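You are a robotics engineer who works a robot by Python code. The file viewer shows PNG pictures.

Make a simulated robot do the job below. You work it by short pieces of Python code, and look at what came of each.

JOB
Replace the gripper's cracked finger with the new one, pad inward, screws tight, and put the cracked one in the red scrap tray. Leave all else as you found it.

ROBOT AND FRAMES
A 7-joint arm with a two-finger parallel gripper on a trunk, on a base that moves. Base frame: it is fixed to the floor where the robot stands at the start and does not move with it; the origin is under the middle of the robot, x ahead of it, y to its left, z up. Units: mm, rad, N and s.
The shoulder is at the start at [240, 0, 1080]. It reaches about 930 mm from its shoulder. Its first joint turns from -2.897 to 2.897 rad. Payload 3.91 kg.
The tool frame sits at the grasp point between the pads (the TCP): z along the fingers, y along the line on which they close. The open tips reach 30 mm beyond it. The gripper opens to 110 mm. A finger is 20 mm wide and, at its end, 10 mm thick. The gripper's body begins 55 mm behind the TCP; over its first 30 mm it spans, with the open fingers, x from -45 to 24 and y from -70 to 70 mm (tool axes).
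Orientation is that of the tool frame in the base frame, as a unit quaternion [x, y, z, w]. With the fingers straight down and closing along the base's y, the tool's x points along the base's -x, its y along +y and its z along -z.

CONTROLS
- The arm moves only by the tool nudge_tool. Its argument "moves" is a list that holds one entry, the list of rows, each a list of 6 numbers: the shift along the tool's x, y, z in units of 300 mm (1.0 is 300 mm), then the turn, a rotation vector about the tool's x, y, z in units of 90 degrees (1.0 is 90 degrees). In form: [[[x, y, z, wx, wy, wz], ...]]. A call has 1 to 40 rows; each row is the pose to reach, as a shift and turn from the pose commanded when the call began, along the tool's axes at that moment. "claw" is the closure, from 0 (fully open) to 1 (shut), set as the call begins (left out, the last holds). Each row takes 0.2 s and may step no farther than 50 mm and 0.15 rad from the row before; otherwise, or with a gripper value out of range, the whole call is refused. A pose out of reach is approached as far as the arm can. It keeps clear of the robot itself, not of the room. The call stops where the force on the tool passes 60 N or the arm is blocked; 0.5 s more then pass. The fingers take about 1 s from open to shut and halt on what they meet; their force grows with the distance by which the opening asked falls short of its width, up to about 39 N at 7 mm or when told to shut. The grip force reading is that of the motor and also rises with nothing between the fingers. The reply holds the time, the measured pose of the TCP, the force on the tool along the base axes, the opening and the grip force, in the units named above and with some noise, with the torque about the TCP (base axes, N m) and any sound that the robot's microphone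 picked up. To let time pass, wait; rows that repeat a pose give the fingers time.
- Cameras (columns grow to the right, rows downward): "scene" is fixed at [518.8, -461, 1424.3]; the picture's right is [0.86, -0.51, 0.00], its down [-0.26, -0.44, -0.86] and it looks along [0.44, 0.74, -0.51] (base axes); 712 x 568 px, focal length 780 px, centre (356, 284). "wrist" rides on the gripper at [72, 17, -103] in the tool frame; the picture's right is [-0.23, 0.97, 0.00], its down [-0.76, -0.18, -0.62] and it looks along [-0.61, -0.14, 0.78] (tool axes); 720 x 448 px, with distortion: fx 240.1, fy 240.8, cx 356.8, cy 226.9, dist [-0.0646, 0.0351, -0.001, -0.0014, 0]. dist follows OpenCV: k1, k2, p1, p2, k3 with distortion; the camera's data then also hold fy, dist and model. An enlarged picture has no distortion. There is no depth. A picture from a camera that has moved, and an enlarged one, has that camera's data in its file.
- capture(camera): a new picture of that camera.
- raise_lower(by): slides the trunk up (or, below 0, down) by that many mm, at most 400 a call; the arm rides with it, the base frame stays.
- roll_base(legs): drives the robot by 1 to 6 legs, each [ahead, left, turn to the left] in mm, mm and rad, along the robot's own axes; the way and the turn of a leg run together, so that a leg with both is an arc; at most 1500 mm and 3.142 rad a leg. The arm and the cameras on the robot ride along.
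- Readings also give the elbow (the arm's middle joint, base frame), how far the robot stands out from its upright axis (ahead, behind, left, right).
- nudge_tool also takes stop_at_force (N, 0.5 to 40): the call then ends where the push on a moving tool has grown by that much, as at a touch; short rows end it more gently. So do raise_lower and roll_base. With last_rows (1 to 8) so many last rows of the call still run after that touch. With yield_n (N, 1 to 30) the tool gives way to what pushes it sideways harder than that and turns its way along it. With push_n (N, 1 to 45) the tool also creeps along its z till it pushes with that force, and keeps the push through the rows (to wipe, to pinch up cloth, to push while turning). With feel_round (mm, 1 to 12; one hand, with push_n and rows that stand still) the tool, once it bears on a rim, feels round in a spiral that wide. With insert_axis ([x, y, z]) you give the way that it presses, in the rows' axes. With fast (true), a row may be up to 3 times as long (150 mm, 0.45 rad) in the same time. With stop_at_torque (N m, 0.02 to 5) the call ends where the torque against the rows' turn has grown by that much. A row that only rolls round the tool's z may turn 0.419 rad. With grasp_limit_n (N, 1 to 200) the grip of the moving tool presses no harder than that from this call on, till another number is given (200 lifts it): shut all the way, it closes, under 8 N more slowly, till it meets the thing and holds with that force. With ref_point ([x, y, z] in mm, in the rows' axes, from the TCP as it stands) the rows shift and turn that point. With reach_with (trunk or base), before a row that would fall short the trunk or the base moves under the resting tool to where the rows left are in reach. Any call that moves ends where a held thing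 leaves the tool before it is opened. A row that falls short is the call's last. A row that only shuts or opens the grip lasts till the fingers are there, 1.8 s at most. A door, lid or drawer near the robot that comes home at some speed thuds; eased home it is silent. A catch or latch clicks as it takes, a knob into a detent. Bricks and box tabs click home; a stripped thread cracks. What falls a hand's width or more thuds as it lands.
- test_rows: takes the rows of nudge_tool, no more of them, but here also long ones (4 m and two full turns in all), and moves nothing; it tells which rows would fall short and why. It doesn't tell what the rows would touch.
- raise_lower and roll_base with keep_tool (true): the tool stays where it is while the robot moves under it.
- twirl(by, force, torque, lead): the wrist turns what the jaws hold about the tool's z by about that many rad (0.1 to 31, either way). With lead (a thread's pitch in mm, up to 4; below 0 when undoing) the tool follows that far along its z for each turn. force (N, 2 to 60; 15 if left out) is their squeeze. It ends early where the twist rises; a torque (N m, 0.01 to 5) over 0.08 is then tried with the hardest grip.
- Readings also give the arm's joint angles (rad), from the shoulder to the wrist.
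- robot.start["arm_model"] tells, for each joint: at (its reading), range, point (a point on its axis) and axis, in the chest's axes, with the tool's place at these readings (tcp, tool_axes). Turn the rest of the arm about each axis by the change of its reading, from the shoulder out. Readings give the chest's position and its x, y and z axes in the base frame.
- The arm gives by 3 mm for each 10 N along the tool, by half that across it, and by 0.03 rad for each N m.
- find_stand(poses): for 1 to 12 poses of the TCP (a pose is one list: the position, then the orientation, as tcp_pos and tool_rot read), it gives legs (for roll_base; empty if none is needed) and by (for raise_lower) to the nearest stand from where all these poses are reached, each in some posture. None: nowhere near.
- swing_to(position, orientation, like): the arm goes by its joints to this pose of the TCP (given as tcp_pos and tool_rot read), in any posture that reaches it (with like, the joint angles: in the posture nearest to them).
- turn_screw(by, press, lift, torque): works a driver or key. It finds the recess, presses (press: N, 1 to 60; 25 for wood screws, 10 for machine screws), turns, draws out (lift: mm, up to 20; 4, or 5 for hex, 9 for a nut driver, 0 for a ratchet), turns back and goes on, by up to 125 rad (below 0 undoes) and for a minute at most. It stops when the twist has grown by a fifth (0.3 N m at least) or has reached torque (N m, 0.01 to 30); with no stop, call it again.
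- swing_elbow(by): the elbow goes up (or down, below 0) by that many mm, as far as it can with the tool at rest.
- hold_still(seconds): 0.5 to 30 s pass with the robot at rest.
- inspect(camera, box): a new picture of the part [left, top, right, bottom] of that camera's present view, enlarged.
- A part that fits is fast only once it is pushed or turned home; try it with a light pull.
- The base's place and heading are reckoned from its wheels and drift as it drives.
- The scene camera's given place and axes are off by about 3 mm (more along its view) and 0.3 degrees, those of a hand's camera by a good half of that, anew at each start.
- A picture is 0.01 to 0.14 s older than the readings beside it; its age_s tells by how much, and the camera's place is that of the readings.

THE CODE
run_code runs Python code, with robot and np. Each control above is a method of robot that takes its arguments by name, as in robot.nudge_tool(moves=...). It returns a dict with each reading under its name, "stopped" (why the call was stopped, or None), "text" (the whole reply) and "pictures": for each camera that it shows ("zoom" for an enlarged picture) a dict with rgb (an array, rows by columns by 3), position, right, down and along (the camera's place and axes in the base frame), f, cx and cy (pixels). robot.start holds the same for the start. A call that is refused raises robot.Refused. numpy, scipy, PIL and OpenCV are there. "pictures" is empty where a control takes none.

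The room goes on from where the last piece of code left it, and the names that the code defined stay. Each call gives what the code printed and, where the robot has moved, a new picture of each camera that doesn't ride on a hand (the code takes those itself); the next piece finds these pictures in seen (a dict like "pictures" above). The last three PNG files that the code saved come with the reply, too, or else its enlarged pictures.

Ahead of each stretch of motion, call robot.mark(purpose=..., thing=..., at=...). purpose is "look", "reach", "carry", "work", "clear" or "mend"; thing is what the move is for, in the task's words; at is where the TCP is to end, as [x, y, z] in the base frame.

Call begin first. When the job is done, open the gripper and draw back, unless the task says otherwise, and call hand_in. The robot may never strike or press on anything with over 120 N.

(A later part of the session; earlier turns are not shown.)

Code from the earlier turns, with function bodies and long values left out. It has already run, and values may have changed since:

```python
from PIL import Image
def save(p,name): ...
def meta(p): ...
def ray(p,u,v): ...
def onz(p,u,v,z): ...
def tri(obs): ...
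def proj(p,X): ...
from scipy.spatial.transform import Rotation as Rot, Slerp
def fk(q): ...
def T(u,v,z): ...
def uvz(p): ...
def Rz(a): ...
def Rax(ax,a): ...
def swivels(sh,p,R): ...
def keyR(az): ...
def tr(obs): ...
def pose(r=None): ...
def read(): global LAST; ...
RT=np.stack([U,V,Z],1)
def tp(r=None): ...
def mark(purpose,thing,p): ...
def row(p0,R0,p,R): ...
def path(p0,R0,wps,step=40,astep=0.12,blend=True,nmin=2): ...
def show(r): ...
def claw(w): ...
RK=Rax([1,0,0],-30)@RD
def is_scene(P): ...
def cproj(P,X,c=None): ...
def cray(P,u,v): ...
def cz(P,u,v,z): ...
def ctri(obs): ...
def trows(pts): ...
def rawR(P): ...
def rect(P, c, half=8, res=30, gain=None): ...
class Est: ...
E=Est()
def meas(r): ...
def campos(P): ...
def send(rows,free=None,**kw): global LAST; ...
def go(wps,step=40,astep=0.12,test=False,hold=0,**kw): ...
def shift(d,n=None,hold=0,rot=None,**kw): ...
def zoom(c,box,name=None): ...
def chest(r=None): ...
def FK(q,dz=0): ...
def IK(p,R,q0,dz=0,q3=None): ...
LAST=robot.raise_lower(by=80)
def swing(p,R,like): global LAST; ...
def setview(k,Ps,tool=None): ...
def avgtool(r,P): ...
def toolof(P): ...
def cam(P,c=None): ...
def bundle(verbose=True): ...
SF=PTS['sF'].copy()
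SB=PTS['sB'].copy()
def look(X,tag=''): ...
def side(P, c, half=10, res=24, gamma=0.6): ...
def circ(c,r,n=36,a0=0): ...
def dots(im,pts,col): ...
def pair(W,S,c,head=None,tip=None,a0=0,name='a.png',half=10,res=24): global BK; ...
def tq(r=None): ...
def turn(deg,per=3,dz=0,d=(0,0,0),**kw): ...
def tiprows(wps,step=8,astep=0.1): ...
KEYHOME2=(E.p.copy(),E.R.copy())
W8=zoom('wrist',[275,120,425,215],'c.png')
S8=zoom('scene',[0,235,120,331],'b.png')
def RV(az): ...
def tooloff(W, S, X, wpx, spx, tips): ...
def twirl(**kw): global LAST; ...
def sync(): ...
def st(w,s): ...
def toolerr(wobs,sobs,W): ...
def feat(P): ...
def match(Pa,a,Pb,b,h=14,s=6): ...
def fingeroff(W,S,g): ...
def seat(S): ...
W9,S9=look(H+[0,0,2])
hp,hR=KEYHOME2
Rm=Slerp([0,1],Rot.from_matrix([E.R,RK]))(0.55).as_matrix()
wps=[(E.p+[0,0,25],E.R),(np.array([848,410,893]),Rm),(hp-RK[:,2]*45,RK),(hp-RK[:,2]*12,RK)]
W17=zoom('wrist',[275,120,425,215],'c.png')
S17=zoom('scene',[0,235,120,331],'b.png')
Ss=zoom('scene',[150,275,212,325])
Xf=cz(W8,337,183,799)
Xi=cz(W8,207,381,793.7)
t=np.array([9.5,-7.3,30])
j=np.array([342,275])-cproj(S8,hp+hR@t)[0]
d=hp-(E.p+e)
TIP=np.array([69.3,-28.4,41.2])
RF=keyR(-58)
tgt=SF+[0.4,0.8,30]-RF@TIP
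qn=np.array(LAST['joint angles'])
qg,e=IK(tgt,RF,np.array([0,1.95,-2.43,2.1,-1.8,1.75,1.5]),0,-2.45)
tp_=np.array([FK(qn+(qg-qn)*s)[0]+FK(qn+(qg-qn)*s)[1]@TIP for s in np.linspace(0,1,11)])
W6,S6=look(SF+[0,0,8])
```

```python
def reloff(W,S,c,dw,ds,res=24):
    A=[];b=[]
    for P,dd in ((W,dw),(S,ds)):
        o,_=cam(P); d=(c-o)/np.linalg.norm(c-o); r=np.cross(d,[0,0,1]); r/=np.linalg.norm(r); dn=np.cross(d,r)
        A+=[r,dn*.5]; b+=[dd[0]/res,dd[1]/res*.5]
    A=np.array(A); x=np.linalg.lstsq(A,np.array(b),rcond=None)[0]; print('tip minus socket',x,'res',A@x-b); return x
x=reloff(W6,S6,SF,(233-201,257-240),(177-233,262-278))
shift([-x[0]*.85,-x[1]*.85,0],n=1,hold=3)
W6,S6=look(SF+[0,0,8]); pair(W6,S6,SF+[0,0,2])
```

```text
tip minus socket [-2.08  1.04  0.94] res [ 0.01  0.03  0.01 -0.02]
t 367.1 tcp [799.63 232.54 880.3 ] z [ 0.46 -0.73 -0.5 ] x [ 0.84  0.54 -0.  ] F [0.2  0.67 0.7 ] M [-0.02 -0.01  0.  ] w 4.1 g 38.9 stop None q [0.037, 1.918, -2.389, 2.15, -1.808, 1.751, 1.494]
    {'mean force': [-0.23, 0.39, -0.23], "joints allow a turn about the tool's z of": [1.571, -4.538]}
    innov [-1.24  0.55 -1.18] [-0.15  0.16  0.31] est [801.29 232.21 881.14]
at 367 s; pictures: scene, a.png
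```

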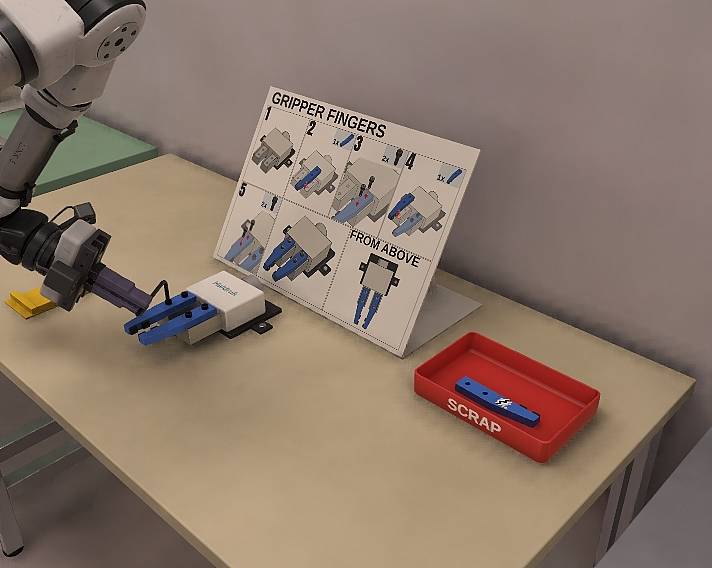

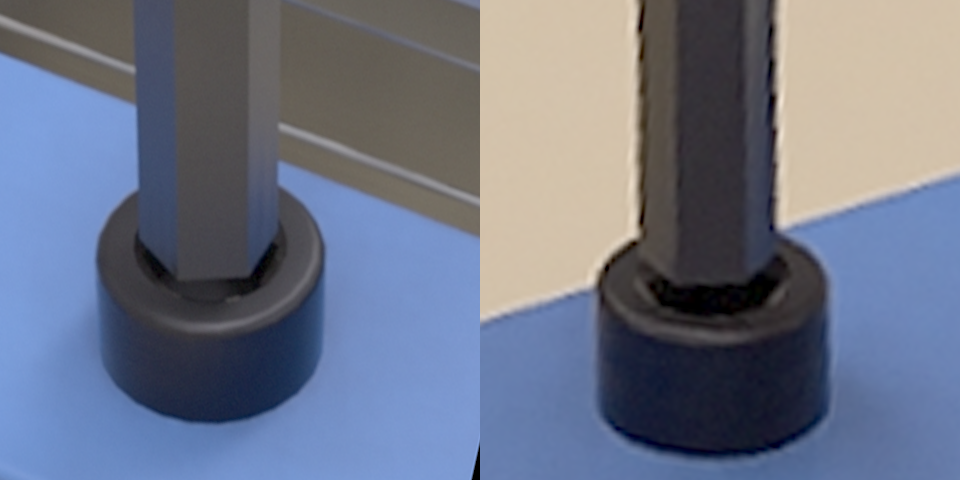

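```python
x=reloff(W6,S6,SF,(209-211,237-250),(229-233,258-278))
mark('work','front screw',SF+[0,0,-4]-Rz(-15)@RF@TIP)
h=x[2]+3.9
r=send([row(E.p,E.R,E.p+[-x[0],-x[1],-h*k],E.R) for k in (0.12,0.3,0.5,0.7,0.87,1.0)],stop_at_force=4)
W6,S6=look(SF+[0,0,8]); pair(W6,S6,SF+[0,0,2],name='c.png')
if r['stopped'] is None and r['force'][2]<3:
    turn(-6,per=2)
    W6,S6=look(SF+[0,0,8]); pair(W6,S6,SF+[0,0,2]); save(W6,'b.png')
```

```text
tip minus socket [-0.04  0.22  0.94] res [ 0.02  0.04  0.02 -0.03]
t 369.0 tcp [801.98 232.38 879.2 ] z [ 0.46 -0.73 -0.5 ] x [0.85 0.53 0.  ] F [-0.27  0.5  -0.4 ] M [0.02 0.02 0.03] w 4.1 g 38.6 stop stopped in row 6: the force on the tool changed by as much as was asked; the commanded pose now lies on the row's line, as far along as the tool got q [0.037, 1.913, -2.395, 2.149, -1.817, 1.751, 1.501]
    {"joints allow a turn about the tool's z of": [1.571, -4.538], 'stopped in row 6': "the force on the tool changed by as much as was asked; the commanded pose now lies on the row's line, as far along as the tool got"}
    innov [0.63 0.69 2.17] [-0.06 -0.32  0.18] est [801.96 232.68 878.47]
at 369 s; pictures: scene, c.png
```

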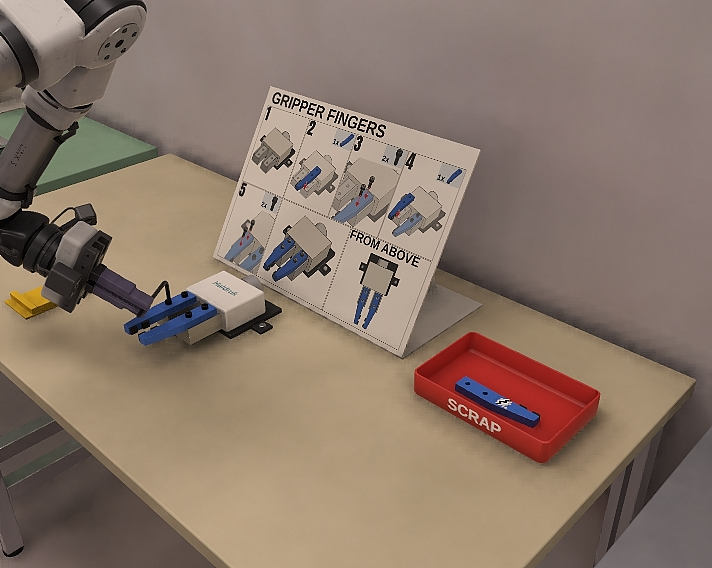

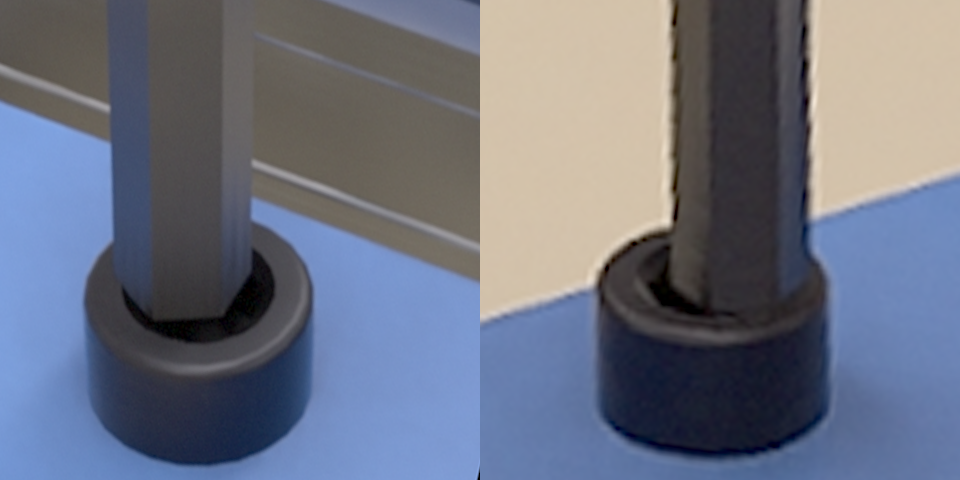

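```python
x=reloff(W6,S6,SF,(183-199,277-296),(260-233,287-278))
mark('mend','front screw',E.p+[-x[0],-x[1],-4])
shift([-x[0]*.9,-x[1]*.9,0.15],n=1,hold=3)
W6,S6=look(SF+[0,0,8]); pair(W6,S6,SF+[0,0,2]); zoom('wrist',[240,5,390,100],'b.png');
```

```text
tip minus socket [ 1.01 -0.61 -0.24] res [ 0.05  0.11  0.06 -0.09]
t 369.8 tcp [800.41 231.28 878.5 ] z [ 0.46 -0.73 -0.5 ] x [0.85 0.53 0.  ] F [-0.13 -0.8  -0.3 ] M [0.02 0.03 0.02] w 4.1 g 38.6 stop None q [0.033, 1.913, -2.393, 2.149, -1.815, 1.752, 1.503]
    {'mean force': [0.11, 0.72, -0.11], "joints allow a turn about the tool's z of": [1.571, -4.538]}
    innov [-0.9  -1.77 -0.21] [-0.09  0.05 -0.01] est [800.6  232.35 878.52]
at 370 s; pictures: scene, a.png, b.png
```

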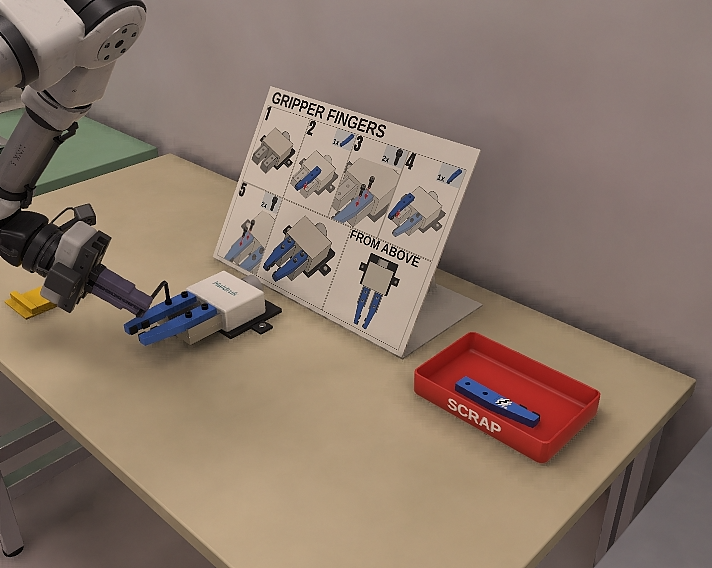

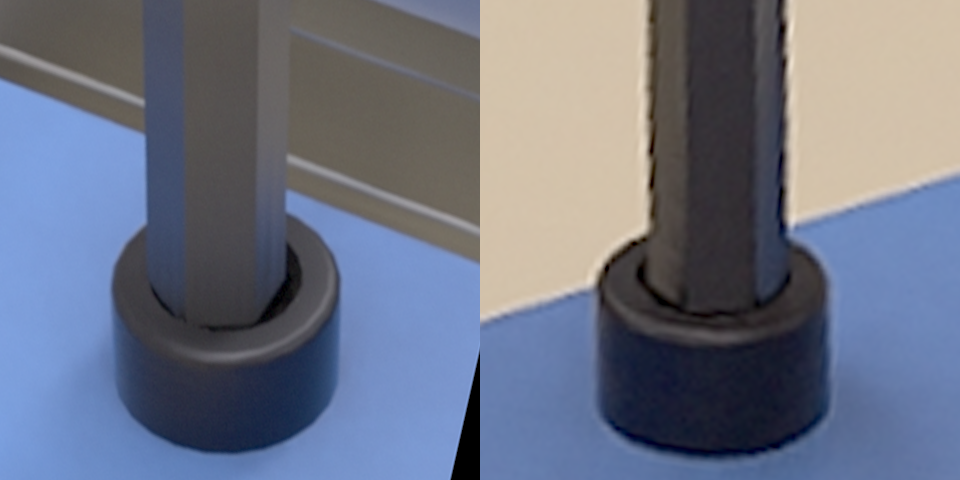

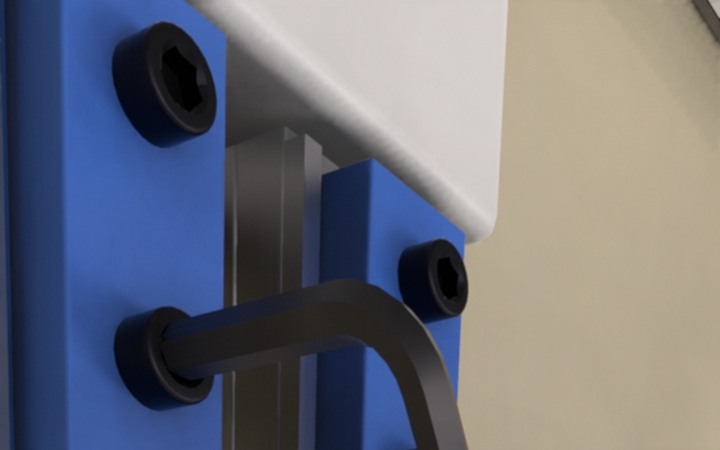

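```python
r=send([row(E.p,E.R,E.p+[-0.35,-0.15,-z],E.R) for z in (0.05,0.5,1.2,2.0,2.7,3.2)],stop_at_force=4)
W6,S6=look(SF+[0,0,8]); pair(W6,S6,SF+[0,0,2]); zoom('wrist',[240,5,390,100],'b.png');
```

```text
t 371.2 tcp [800.04 232.53 875.9 ] z [ 0.46 -0.73 -0.5 ] x [0.85 0.53 0.  ] F [ 0.21  0.36 -0.4 ] M [ 0.   -0.06 -0.04] w 4.1 g 39.2 stop None q [0.03, 1.904, -2.398, 2.145, -1.819, 1.752, 1.51]
    {"joints allow a turn about the tool's z of": [1.571, -4.538]}
    innov [0.05 0.61 0.2 ] [ 0.03 -0.04 -0.08] est [800.26 232.4  875.39]
at 371 s; pictures: scene, a.png, b.png
```

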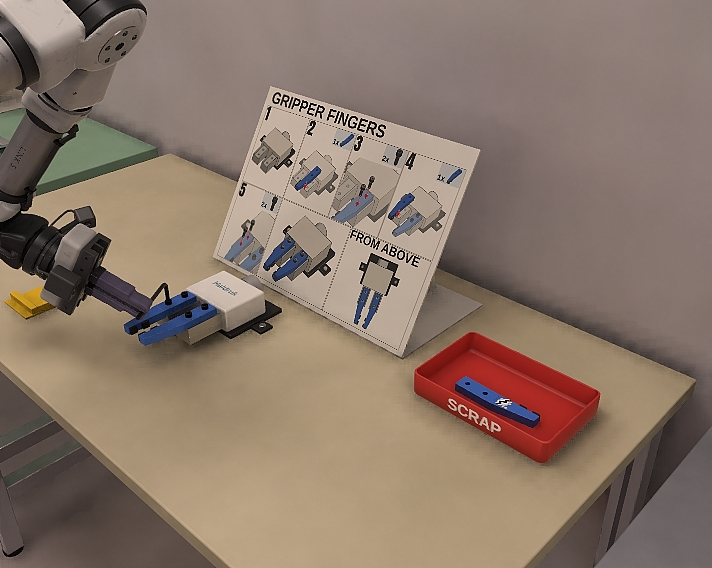

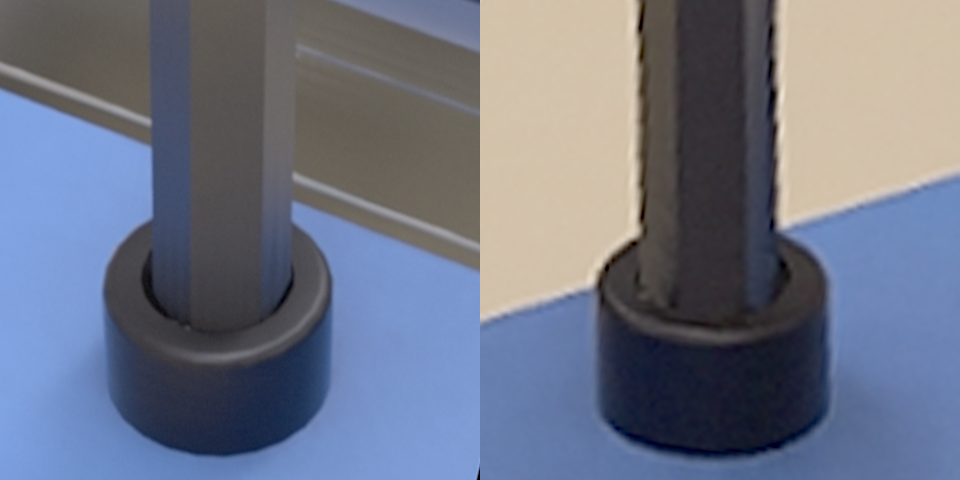

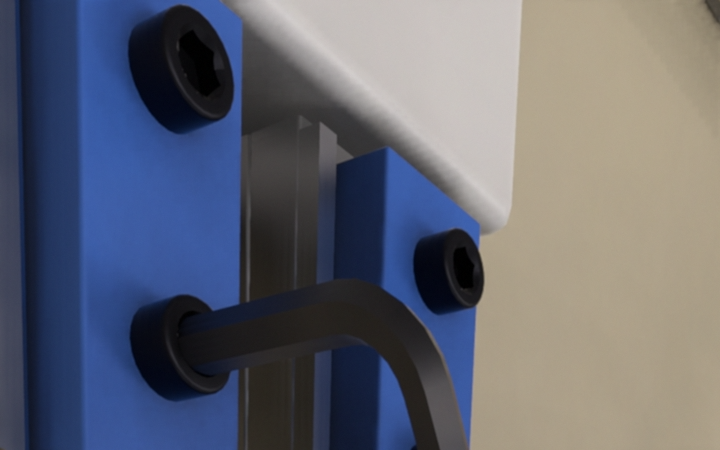

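```python
mark('work','front screw',SF+[0,0,-4]-Rz(-15)@RF@TIP)
E.n=6
turn(-7,per=2,dz=-0.3)
W6,S6=look(SF+[0,0,8]); pair(W6,S6,SF+[0,0,2]); zoom('wrist',[240,5,390,100],'b.png'); zoom('wrist',[275,120,425,215],'c.png');
```

```text
t 372.3 tcp [799.47 240.61 875.3 ] z [ 0.37 -0.78 -0.5 ] x [ 0.9   0.43 -0.  ] F [-0.31  1.44 -0.2 ] M [-0.04 -0.06  0.15] w 4.1 g 38.3 stop None q [0.024, 1.88, -2.365, 2.068, -1.714, 1.78, 1.525]
    {"joints allow a turn about the tool's z of": [1.396, -4.538]}
    innov [ 0.98 -0.44  0.31] [ 0.07  0.24 -0.01] est [798.65 241.04 875.13]
    torque at tip [-0.1  -0.08  0.04] az -64.66928917602536
at 372 s; pictures: scene, a.png, b.png, c.png
```

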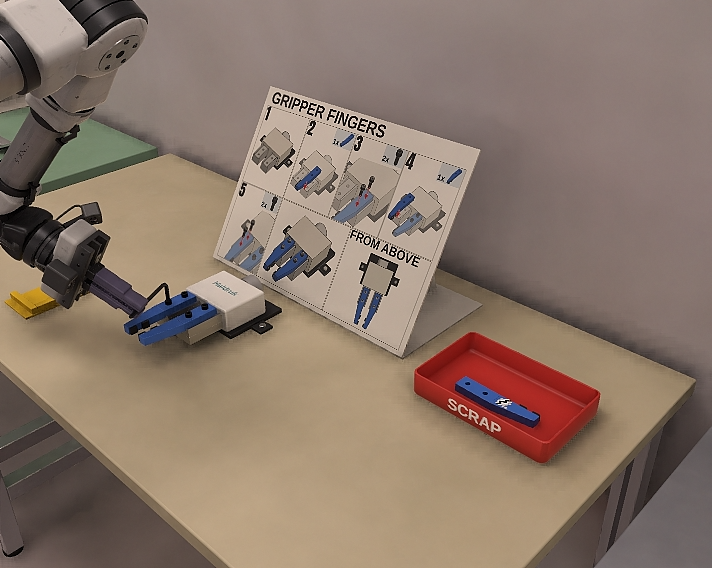

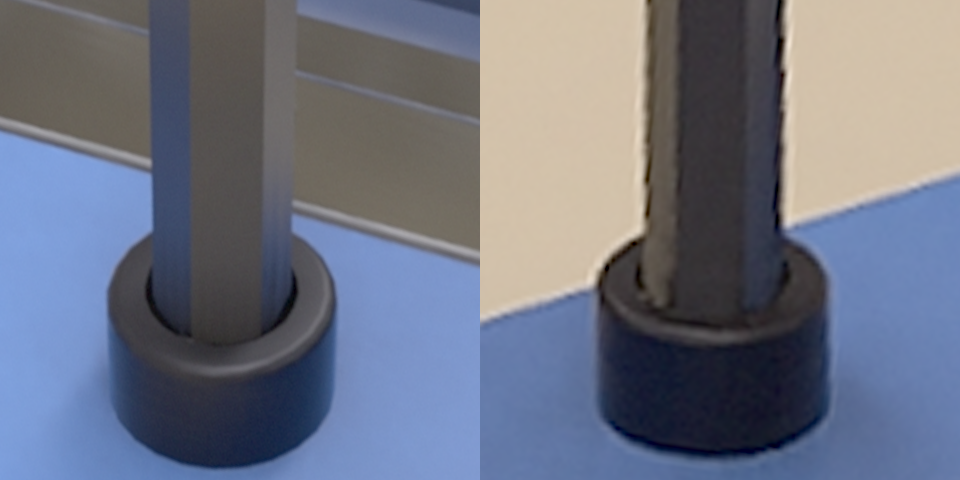

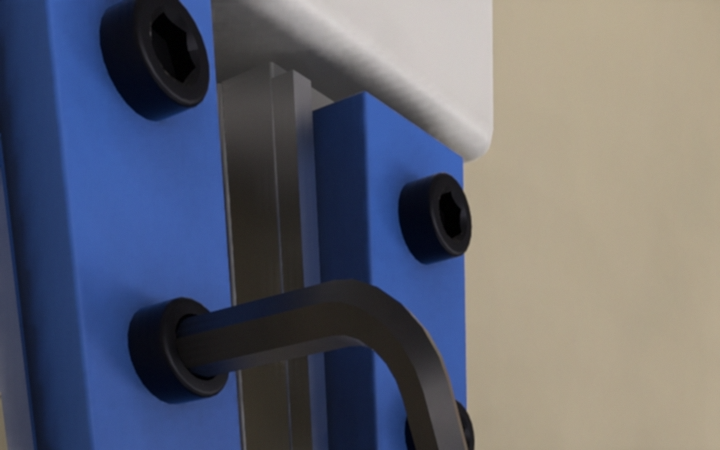

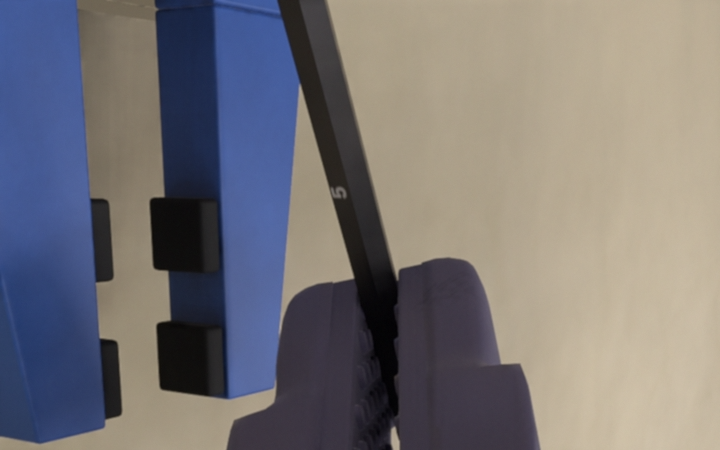

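```python
for k in range(3):
    r=turn(-5,per=2)
    if abs(tq(r)[2])>0.2: break
W6,S6=look(SF+[0,0,8]); pair(W6,S6,SF+[0,0,2]); zoom('wrist',[240,5,390,100],'b.png'); zoom('wrist',[275,120,425,215],'c.png');
```

```text
t 373.4 tcp [798.31 245.94 876.7 ] z [ 0.3  -0.81 -0.49] x [ 0.94  0.35 -0.  ] F [ 2.07 -1.12  0.3 ] M [-0.02  0.01  0.26] w 4.0 g 38.5 stop None q [0.014, 1.861, -2.347, 2.009, -1.644, 1.806, 1.541]
    {"joints allow a turn about the tool's z of": [1.396, -4.538]}
    innov [ 0.27 -1.42  0.78] [-0.23  0.17  0.29] est [798.08 247.18 875.23]
    torque at tip [0.03 0.14 0.35] az -69.6499690927912
at 373 s; pictures: scene, a.png, b.png, c.png
```

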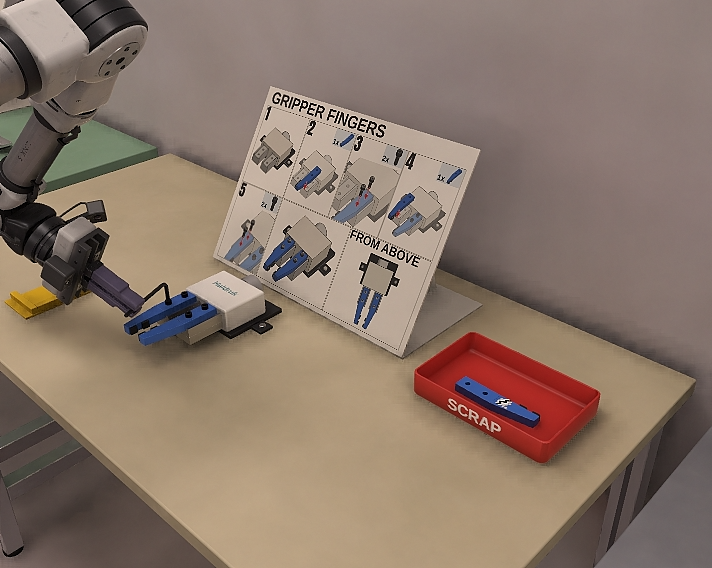

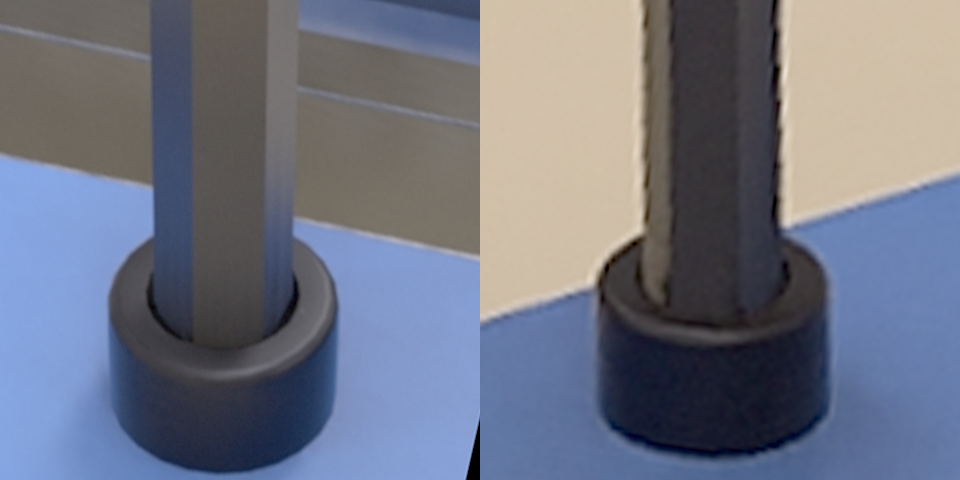

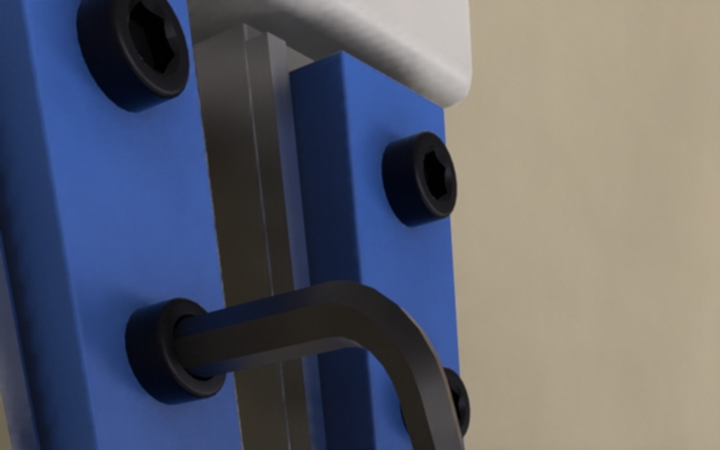

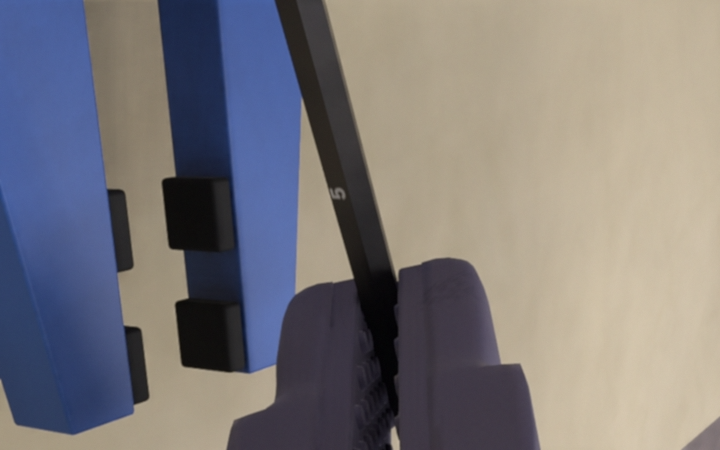

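```python
def tang(): t=-E.R[:,2].copy(); t[2]=0; return t/np.linalg.norm(t)
r=turn(-4,per=1.5,d=tang()*0.5)
W6,S6=look(SF+[0,0,8]); pair(W6,S6,SF+[0,0,2]); zoom('wrist',[240,5,390,100],'b.png'); zoom('wrist',[275,120,425,215],'c.png');
```

```text
t 374.4 tcp [798.92 251.6  876.  ] z [ 0.24 -0.83 -0.5 ] x [ 0.96  0.28 -0.01] F [ 2.19 -5.01  0.3 ] M [-0.13  0.09  0.12] w 4.0 g 39.4 stop None q [0.01, 1.845, -2.332, 1.96, -1.588, 1.822, 1.553]
    {"joints allow a turn about the tool's z of": [1.396, -4.538]}
    innov [ 1.03 -1.17  0.01] [-0.08  0.38  0.01] est [797.95 252.57 875.23]
    torque at tip [0.1  0.22 0.48] az -73.6765810028604
at 374 s; pictures: scene, a.png, b.png, c.png
```

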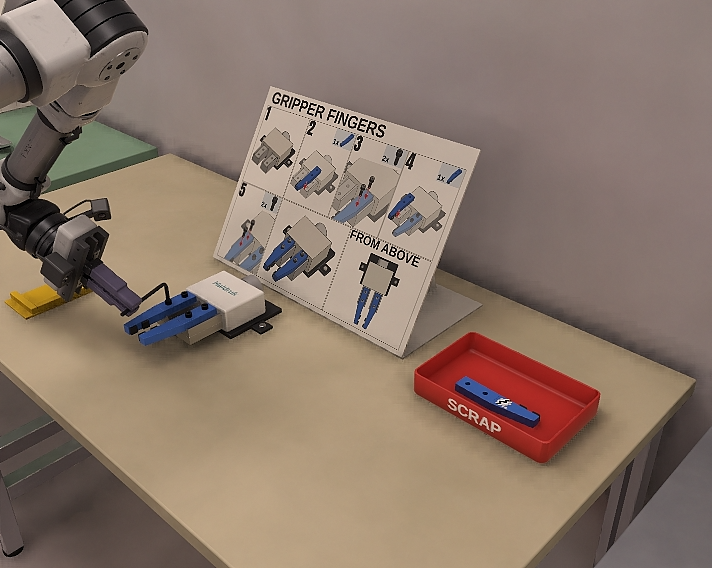

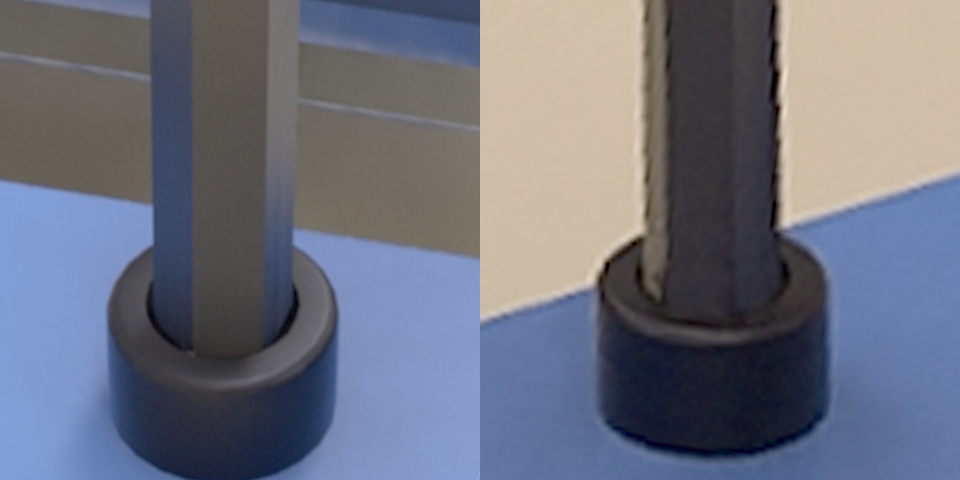

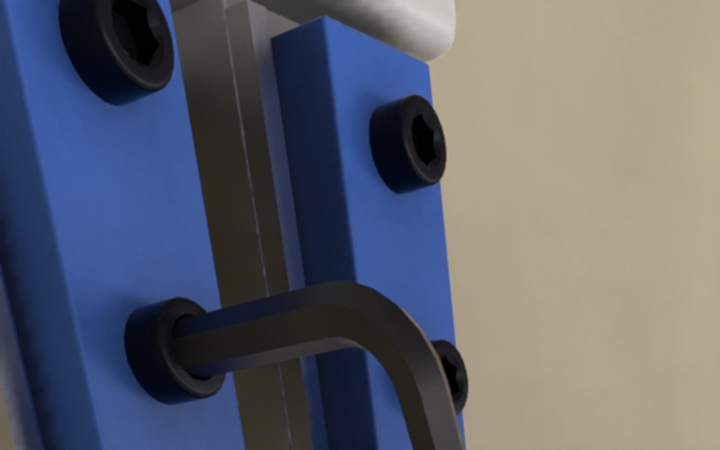

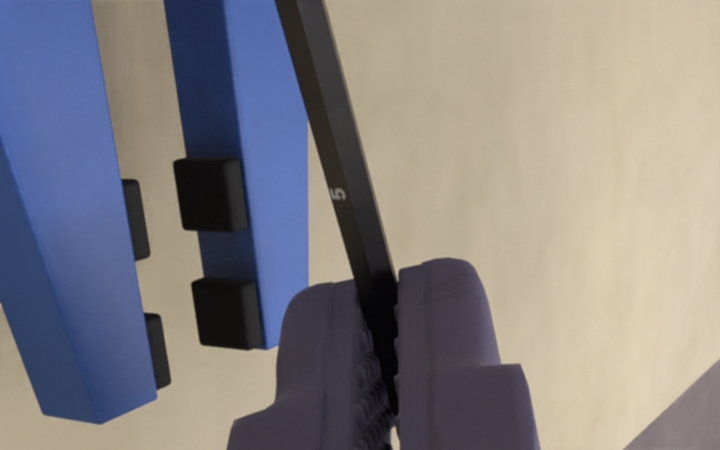

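```python
def tighten(goal=1.0,nmax=4,step=6):
    prev=tq()[2]
    for k in range(nmax):
        M=RT.T@np.array(LAST['moment']); F=RT.T@np.array(LAST['force'])
        Mg=M+np.cross(-(E.R@np.array([0,0,26]))/1000,F)
        r=turn(-step,per=2,d=tang()*float(np.clip(0.3+Mg[2]*2,0,0.8))); t=tq(r)[2]
        if r['stopped'] or 'sound' in r['text'] or t>=goal-0.06 or (t<prev and prev>0.3): print(r['text']); break
        prev=t
tighten(nmax=3)
W6,S6=look(SF+[0,0,8]); pair(W6,S6,SF+[0,0,2]); zoom('wrist',[240,5,390,100],'b.png'); zoom('wrist',[275,120,425,215],'c.png');
```

```text
t 375.3 tcp [799.53 259.44 875.6 ] z [ 0.15 -0.86 -0.49] x [ 0.98  0.18 -0.01] F [-2.05 -5.97  3.6 ] M [-0.16  0.09  0.1 ] w 3.8 g 38.8 stop None q [-0.002, 1.819, -2.318, 1.88, -1.51, 1.852, 1.574]
    {"joints allow a turn about the tool's z of": [1.396, -4.538]}
    innov [ 0.84 -1.14 -0.19] [-0.46  0.33 -0.11] est [798.45 260.5  875.21]
    torque at tip [0.14 0.27 0.55] az -79.7194631068893
t 376.3 tcp [800.81 266.36 875.8 ] z [ 0.06 -0.87 -0.49] x [ 1.    0.08 -0.  ] F [-0.88 -6.62  3.2 ] M [-0.2   0.06  0.2 ] w 3.8 g 38.6 stop None q [-0.005, 1.799, -2.3, 1.812, -1.442, 1.871, 1.599]
    {"joints allow a turn about the tool's z of": [1.396, -4.538]}
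    innov [ 0.97 -1.9  -0.34] [-0.15  0.17  0.1 ] est [799.79 268.37 875.16]
    torque at tip [0.15 0.26 0.68] az -85.71965225897455
t 377.2 tcp [802.8  274.63 876.7 ] z [-0.03 -0.87 -0.49] x [ 1.   -0.03 -0.01] F [-0.84 -6.84  3.9 ] M [-0.13  0.12  0.19] w 3.8 g 39.1 stop None q [-0.01, 1.775, -2.286, 1.73, -1.368, 1.895, 1.618]
    {"joints allow a turn about the tool's z of": [1.396, -4.538]}
    innov [ 0.66 -2.48  0.4 ] [-0.28  0.43 -0.2 ] est [801.93 276.12 875.22]
    torque at tip [0.28 0.36 0.68] az -91.77524602818077
t: 377.2
tcp_pos: [694.3, 487.7, 876.7]
tool_rot: [0.856, 0.11, 0.059, 0.502]
force: [1.1, -6.8, 3.9]
moment: [-0.16, 0.08, 0.19]
gripper_width: 3.8
grip_force: 39.1
joint angles: [-0.01, 1.775, -2.286, 1.73, -1.368, 1.895, 1.618]
elbow: [701.2, 390.4, 1210.1]
joints allow a turn about the tool's z of: [1.396, -4.538]
trunk travel left (down, up): [-677.0, 5.0]
robot x, y, heading: [133.3, 197.6, 0.28]
stands out: [718.0, 340.0, 352.0, 340.0]
chest position: [271.1, 236.5, 1162.0]
chest axes: [[0.9618, 0.2739, 0.0003], [-0.2739, 0.9618, 0.0005], [-0.0002, -0.0005, 1.0]]
at 377 s; pictures: scene, a.png, b.png, c.png
```

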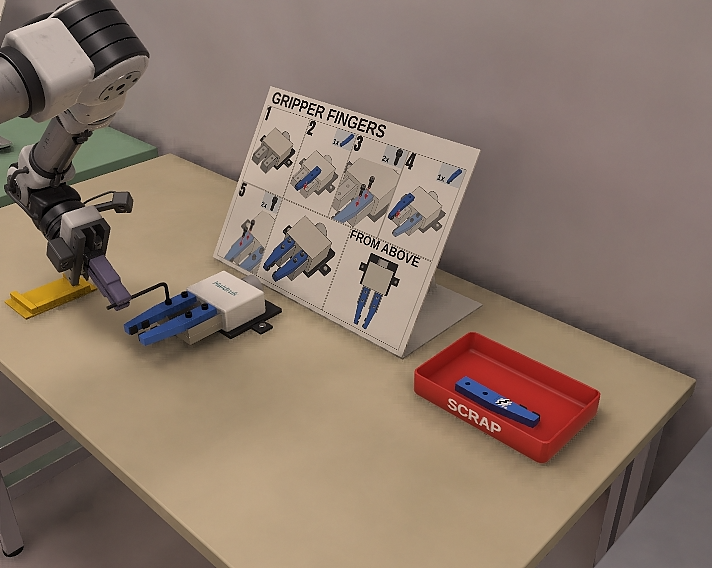

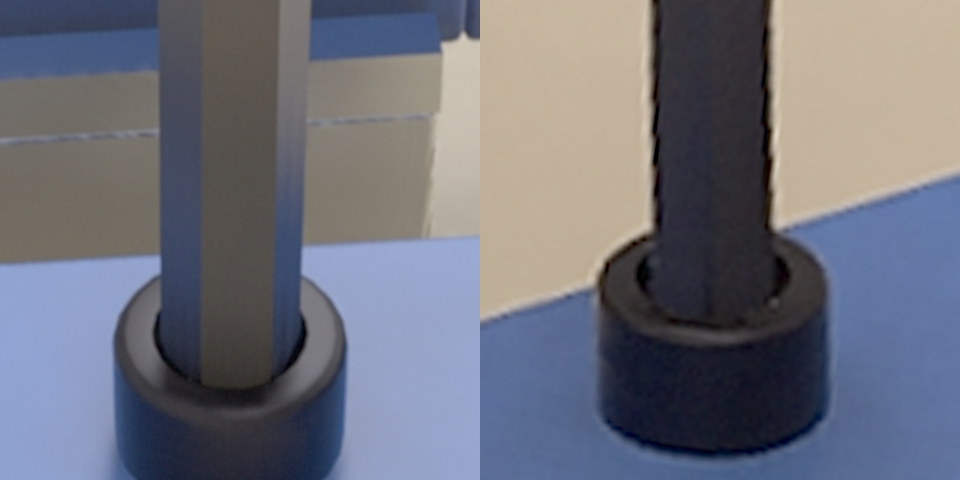

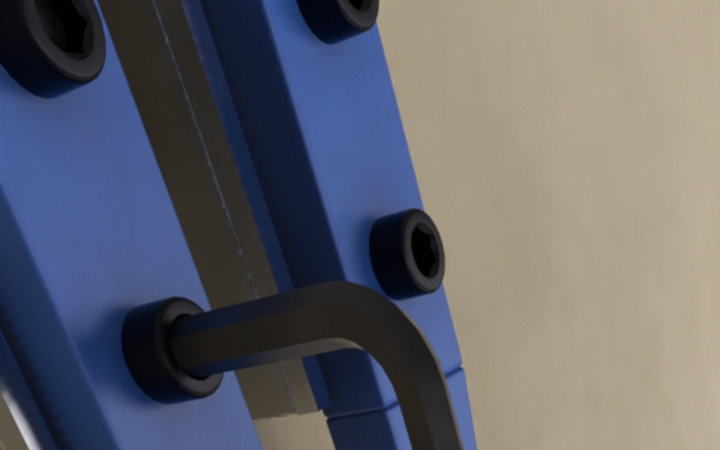

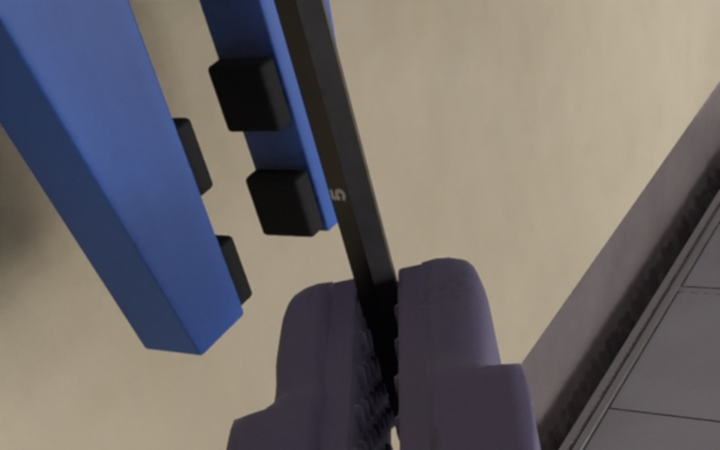

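```python
def tqmean(n=3):
    global LAST
    F=[];M=[]
    for i in range(n):
        LAST=robot.hold_still(seconds=0.5); F.append(LAST['mean force']); M.append(LAST['moment'])
    t=tq({'force':np.mean(F,0),'moment':np.mean(M,0)}); print('mean F',RT.T@np.mean(F,0),'torque',t,[round(tq({'force':f,'moment':m})[2],2) for f,m in zip(F,M)]); return t[2]
t0=tqmean(2)
```

```text
mean F [-0.22 -6.87  3.18] torque [0.21 0.33 0.64] [np.float64(0.64), np.float64(0.63)]
at 378 s; pictures: scene
```

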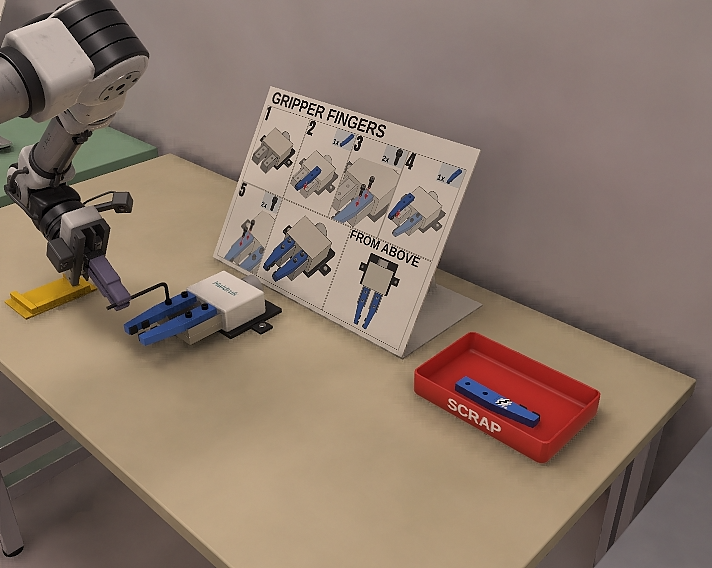

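```python
ims=[]
for i in range(6):
    W6,S6=look(SF+[0,0,3]); ims.append(np.asarray(W6['rgb']).astype(np.float32))
W6['rgb']=np.mean(ims,0)*2.2
im,_,_=side(W6,SF+[0.4,1.5,-0.5],half=6.5,res=60,gamma=0.7); Image.fromarray(im).save('a.png')
```

```text
at 378 s; pictures: a.png
```

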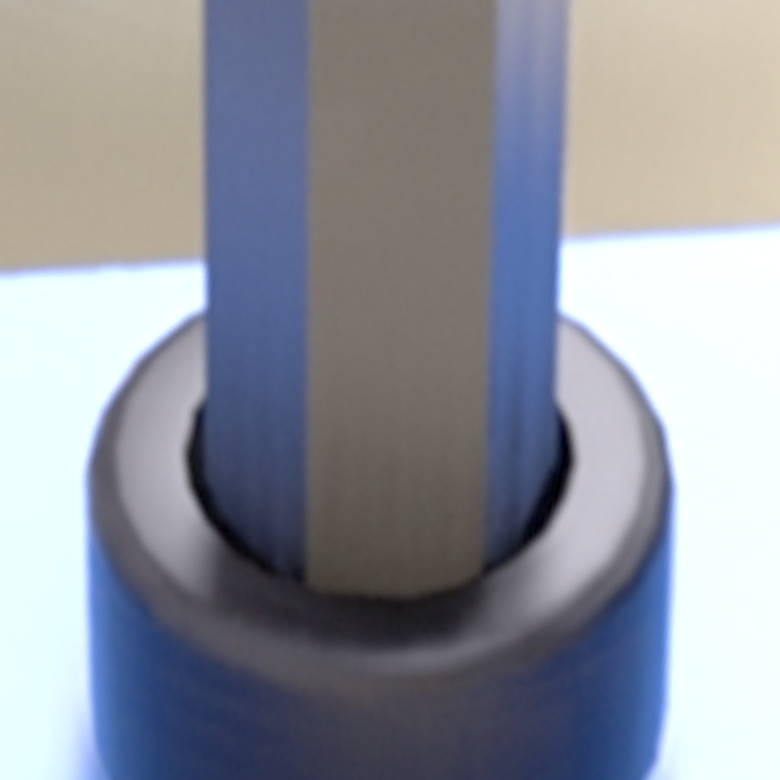

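```python
r=turn(4,per=2,d=-tang()*1.9,dz=0.4)
```

```text
t 379.0 tcp [800.41 269.29 875.9 ] z [ 0.03 -0.86 -0.5 ] x [ 1.    0.03 -0.  ] F [ 1.03 -0.4  -2.5 ] M [ 0.01  0.04 -0.01] w 3.8 g 39.2 stop None q [-0.003, 1.794, -2.29, 1.784, -1.412, 1.874, 1.609]
    {"joints allow a turn about the tool's z of": [1.396, -4.538]}
    innov [ 0.62  0.53 -0.21] [ 0.43  0.15 -0.36] est [800.45 269.45 875.59]
    torque at tip [-0.01 -0.08 -0.  ] az -87.83024423351601
at 379 s; pictures: scene
```

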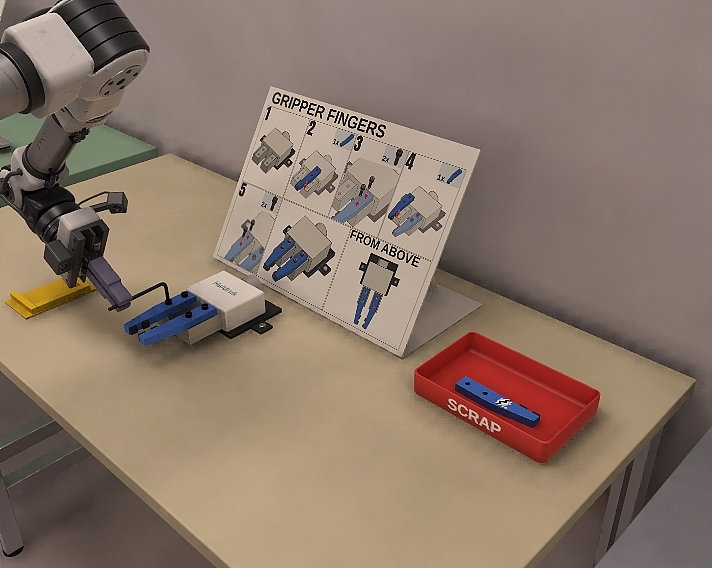

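```python
c0=E.p+E.R@TIP; print(c0)
RB=keyR(-70.5); cb=np.r_[c0[:2]+(SB-SF)[:2],SB[2]+1.2]
mark('carry','hex key',cb-RB@TIP)
rows=[row(E.p,E.R,E.p+[0,0,1.2],E.R)]+tiprows([(c0+[0,0,12],E.R),(cb+[0,0,6],RB),(cb,RB)]); rows+=rows[-1:]*5
send(rows)
W7,S7=look(SB+[0,0,8]); pair(W7,S7,SB+[0,0,2],head=SB,tip=SB+[0,0,1.5],a0=19.5)
W7b,S7b=look(SF)
Image.fromarray(np.hstack([rect(W7b,SF,gain=4),rect(S7b,SF,gain=5)])).save('b.png'); zoom('wrist',[240,5,390,100],'c.png');
```

```text
[870.45 250.45 830.36]
t 381.9 tcp [826.25 248.55 880.8 ] z [ 0.29 -0.82 -0.5 ] x [0.94 0.33 0.  ] F [ 0.27 -0.5   0.1 ] M [-0.01  0.01 -0.01] w 4.2 g 39.2 stop None q [0.026, 1.869, -2.342, 1.936, -1.648, 1.796, 1.47]
    {'mean force': [0.14, -0.08, -0.11], "joints allow a turn about the tool's z of": [1.571, -4.363]}
    innov [ 0.31  1.52 -0.33] [ 0.03 -0.1  -0.28] est [825.84 247.56 880.68]
at 382 s; pictures: scene, a.png, b.png, c.png
```

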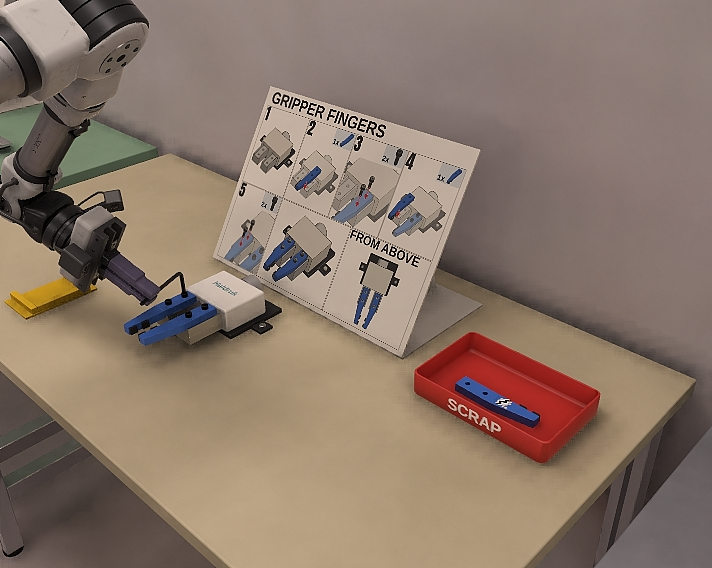

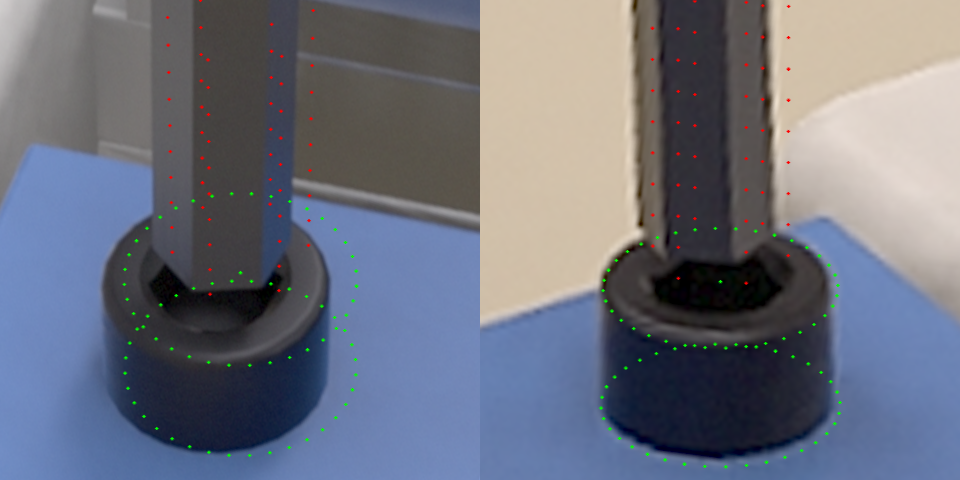

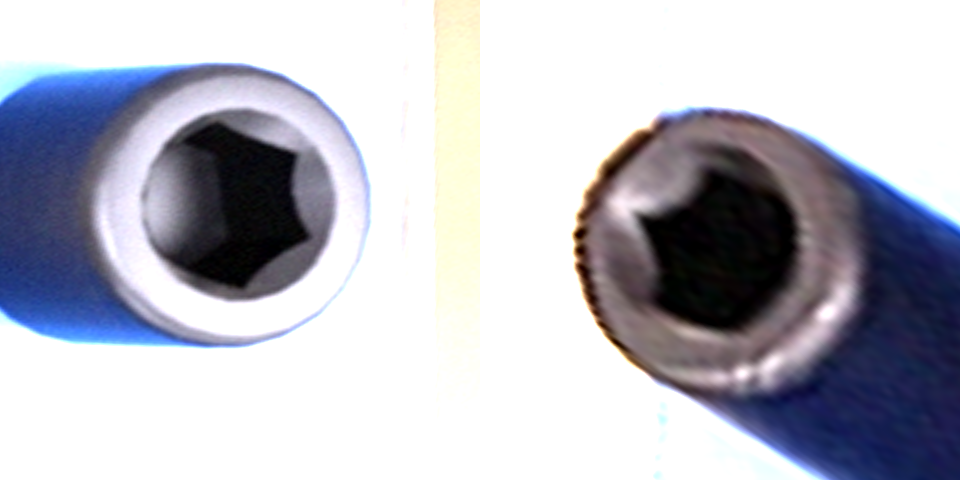

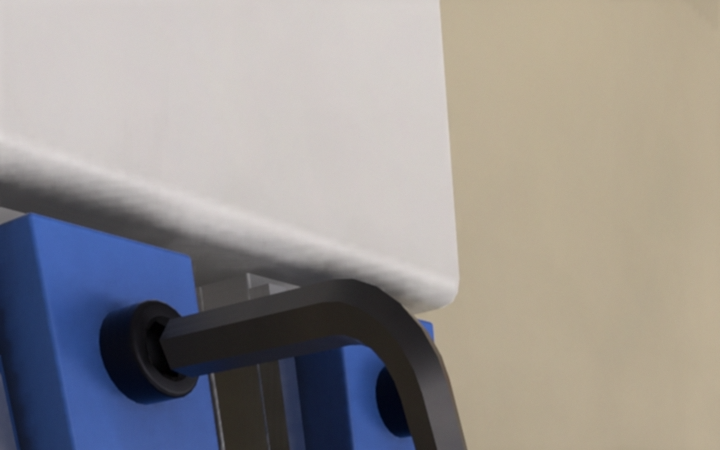

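```python
x=reloff(W7,S7,SB,(222-216,247-277),(227-236,238-278))
mark('work','rear screw',SB+[0,0,-4]-Rz(-25)@RB@TIP)
shift([-x[0]*.8,-x[1]*.8,-x[2]+0.3],n=2,hold=3)
W7,S7=look(SB+[0,0,8]); pair(W7,S7,SB+[0,0,2])
```

```text
tip minus socket [-0.32  0.15  2.02] res [ 0.02  0.03  0.02 -0.02]
t 383.0 tcp [826.97 247.09 879.3 ] z [ 0.29 -0.82 -0.5 ] x [0.94 0.33 0.  ] F [0.5 1.  0.2] M [ 0.03 -0.02  0.01] w 4.2 g 39.1 stop None q [0.024, 1.864, -2.347, 1.93, -1.653, 1.792, 1.468]
    {'mean force': [0.1, 0.06, -0.09], "joints allow a turn about the tool's z of": [1.571, -4.363]}
    innov [ 0.92  0.26 -0.2 ] [ 0.04 -0.1  -0.22] est [826.21 247.47 878.93]
at 383 s; pictures: scene, a.png
```

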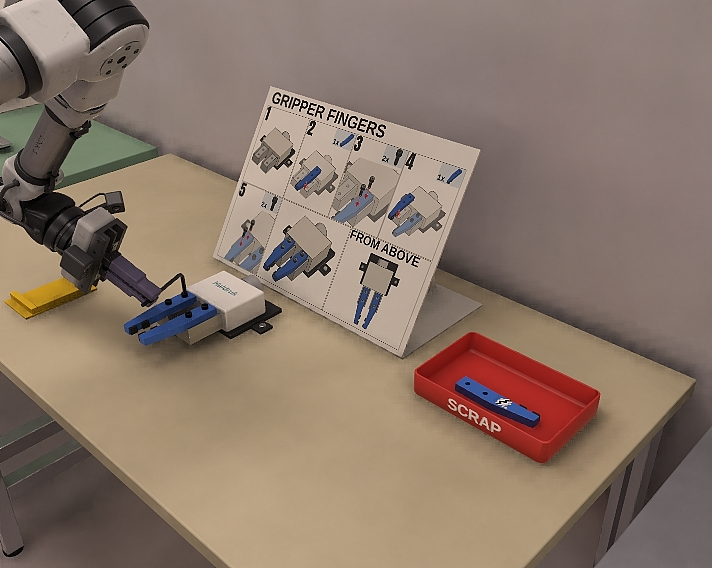

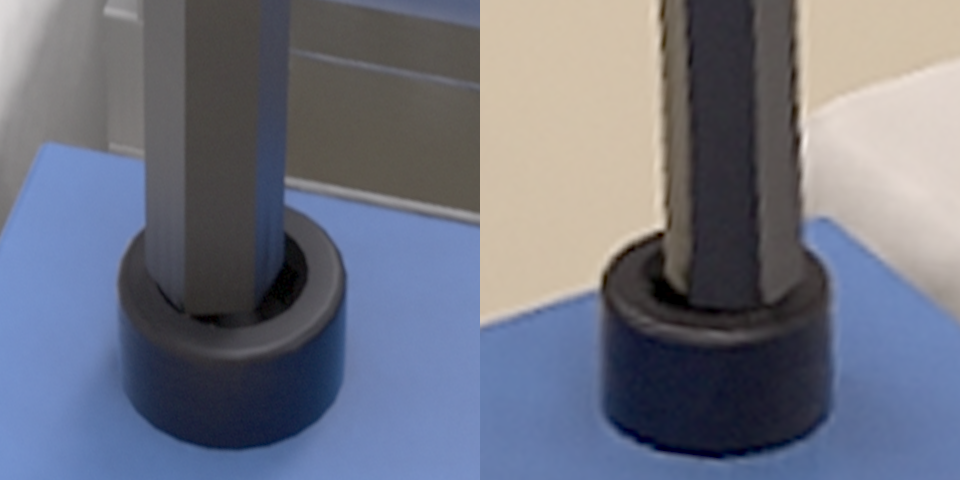

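```python
x=reloff(W7,S7,SB,(215-232,272-274),(254-236,280-278))
shift([-x[0]*.85,-x[1]*.85,0],n=1,hold=2)
W7,S7=look(SB+[0,0,8]); pair(W7,S7,SB+[0,0,2])
```

```text
tip minus socket [ 0.78 -0.17 -0.27] res [-0. -0. -0.  0.]
t 383.7 tcp [825.07 248.79 878.6 ] z [ 0.29 -0.82 -0.5 ] x [0.94 0.33 0.  ] F [-0.64  0.29  0.4 ] M [0.   0.   0.02] w 4.2 g 38.9 stop None q [0.023, 1.864, -2.346, 1.936, -1.649, 1.796, 1.475]
    {'mean force': [0.43, 0.35, -0.05], "joints allow a turn about the tool's z of": [1.571, -4.363]}
    innov [-0.5   0.63 -0.8 ] [ 0.   -0.21 -0.19] est [825.49 247.69 878.83]
at 384 s; pictures: scene, a.png
```

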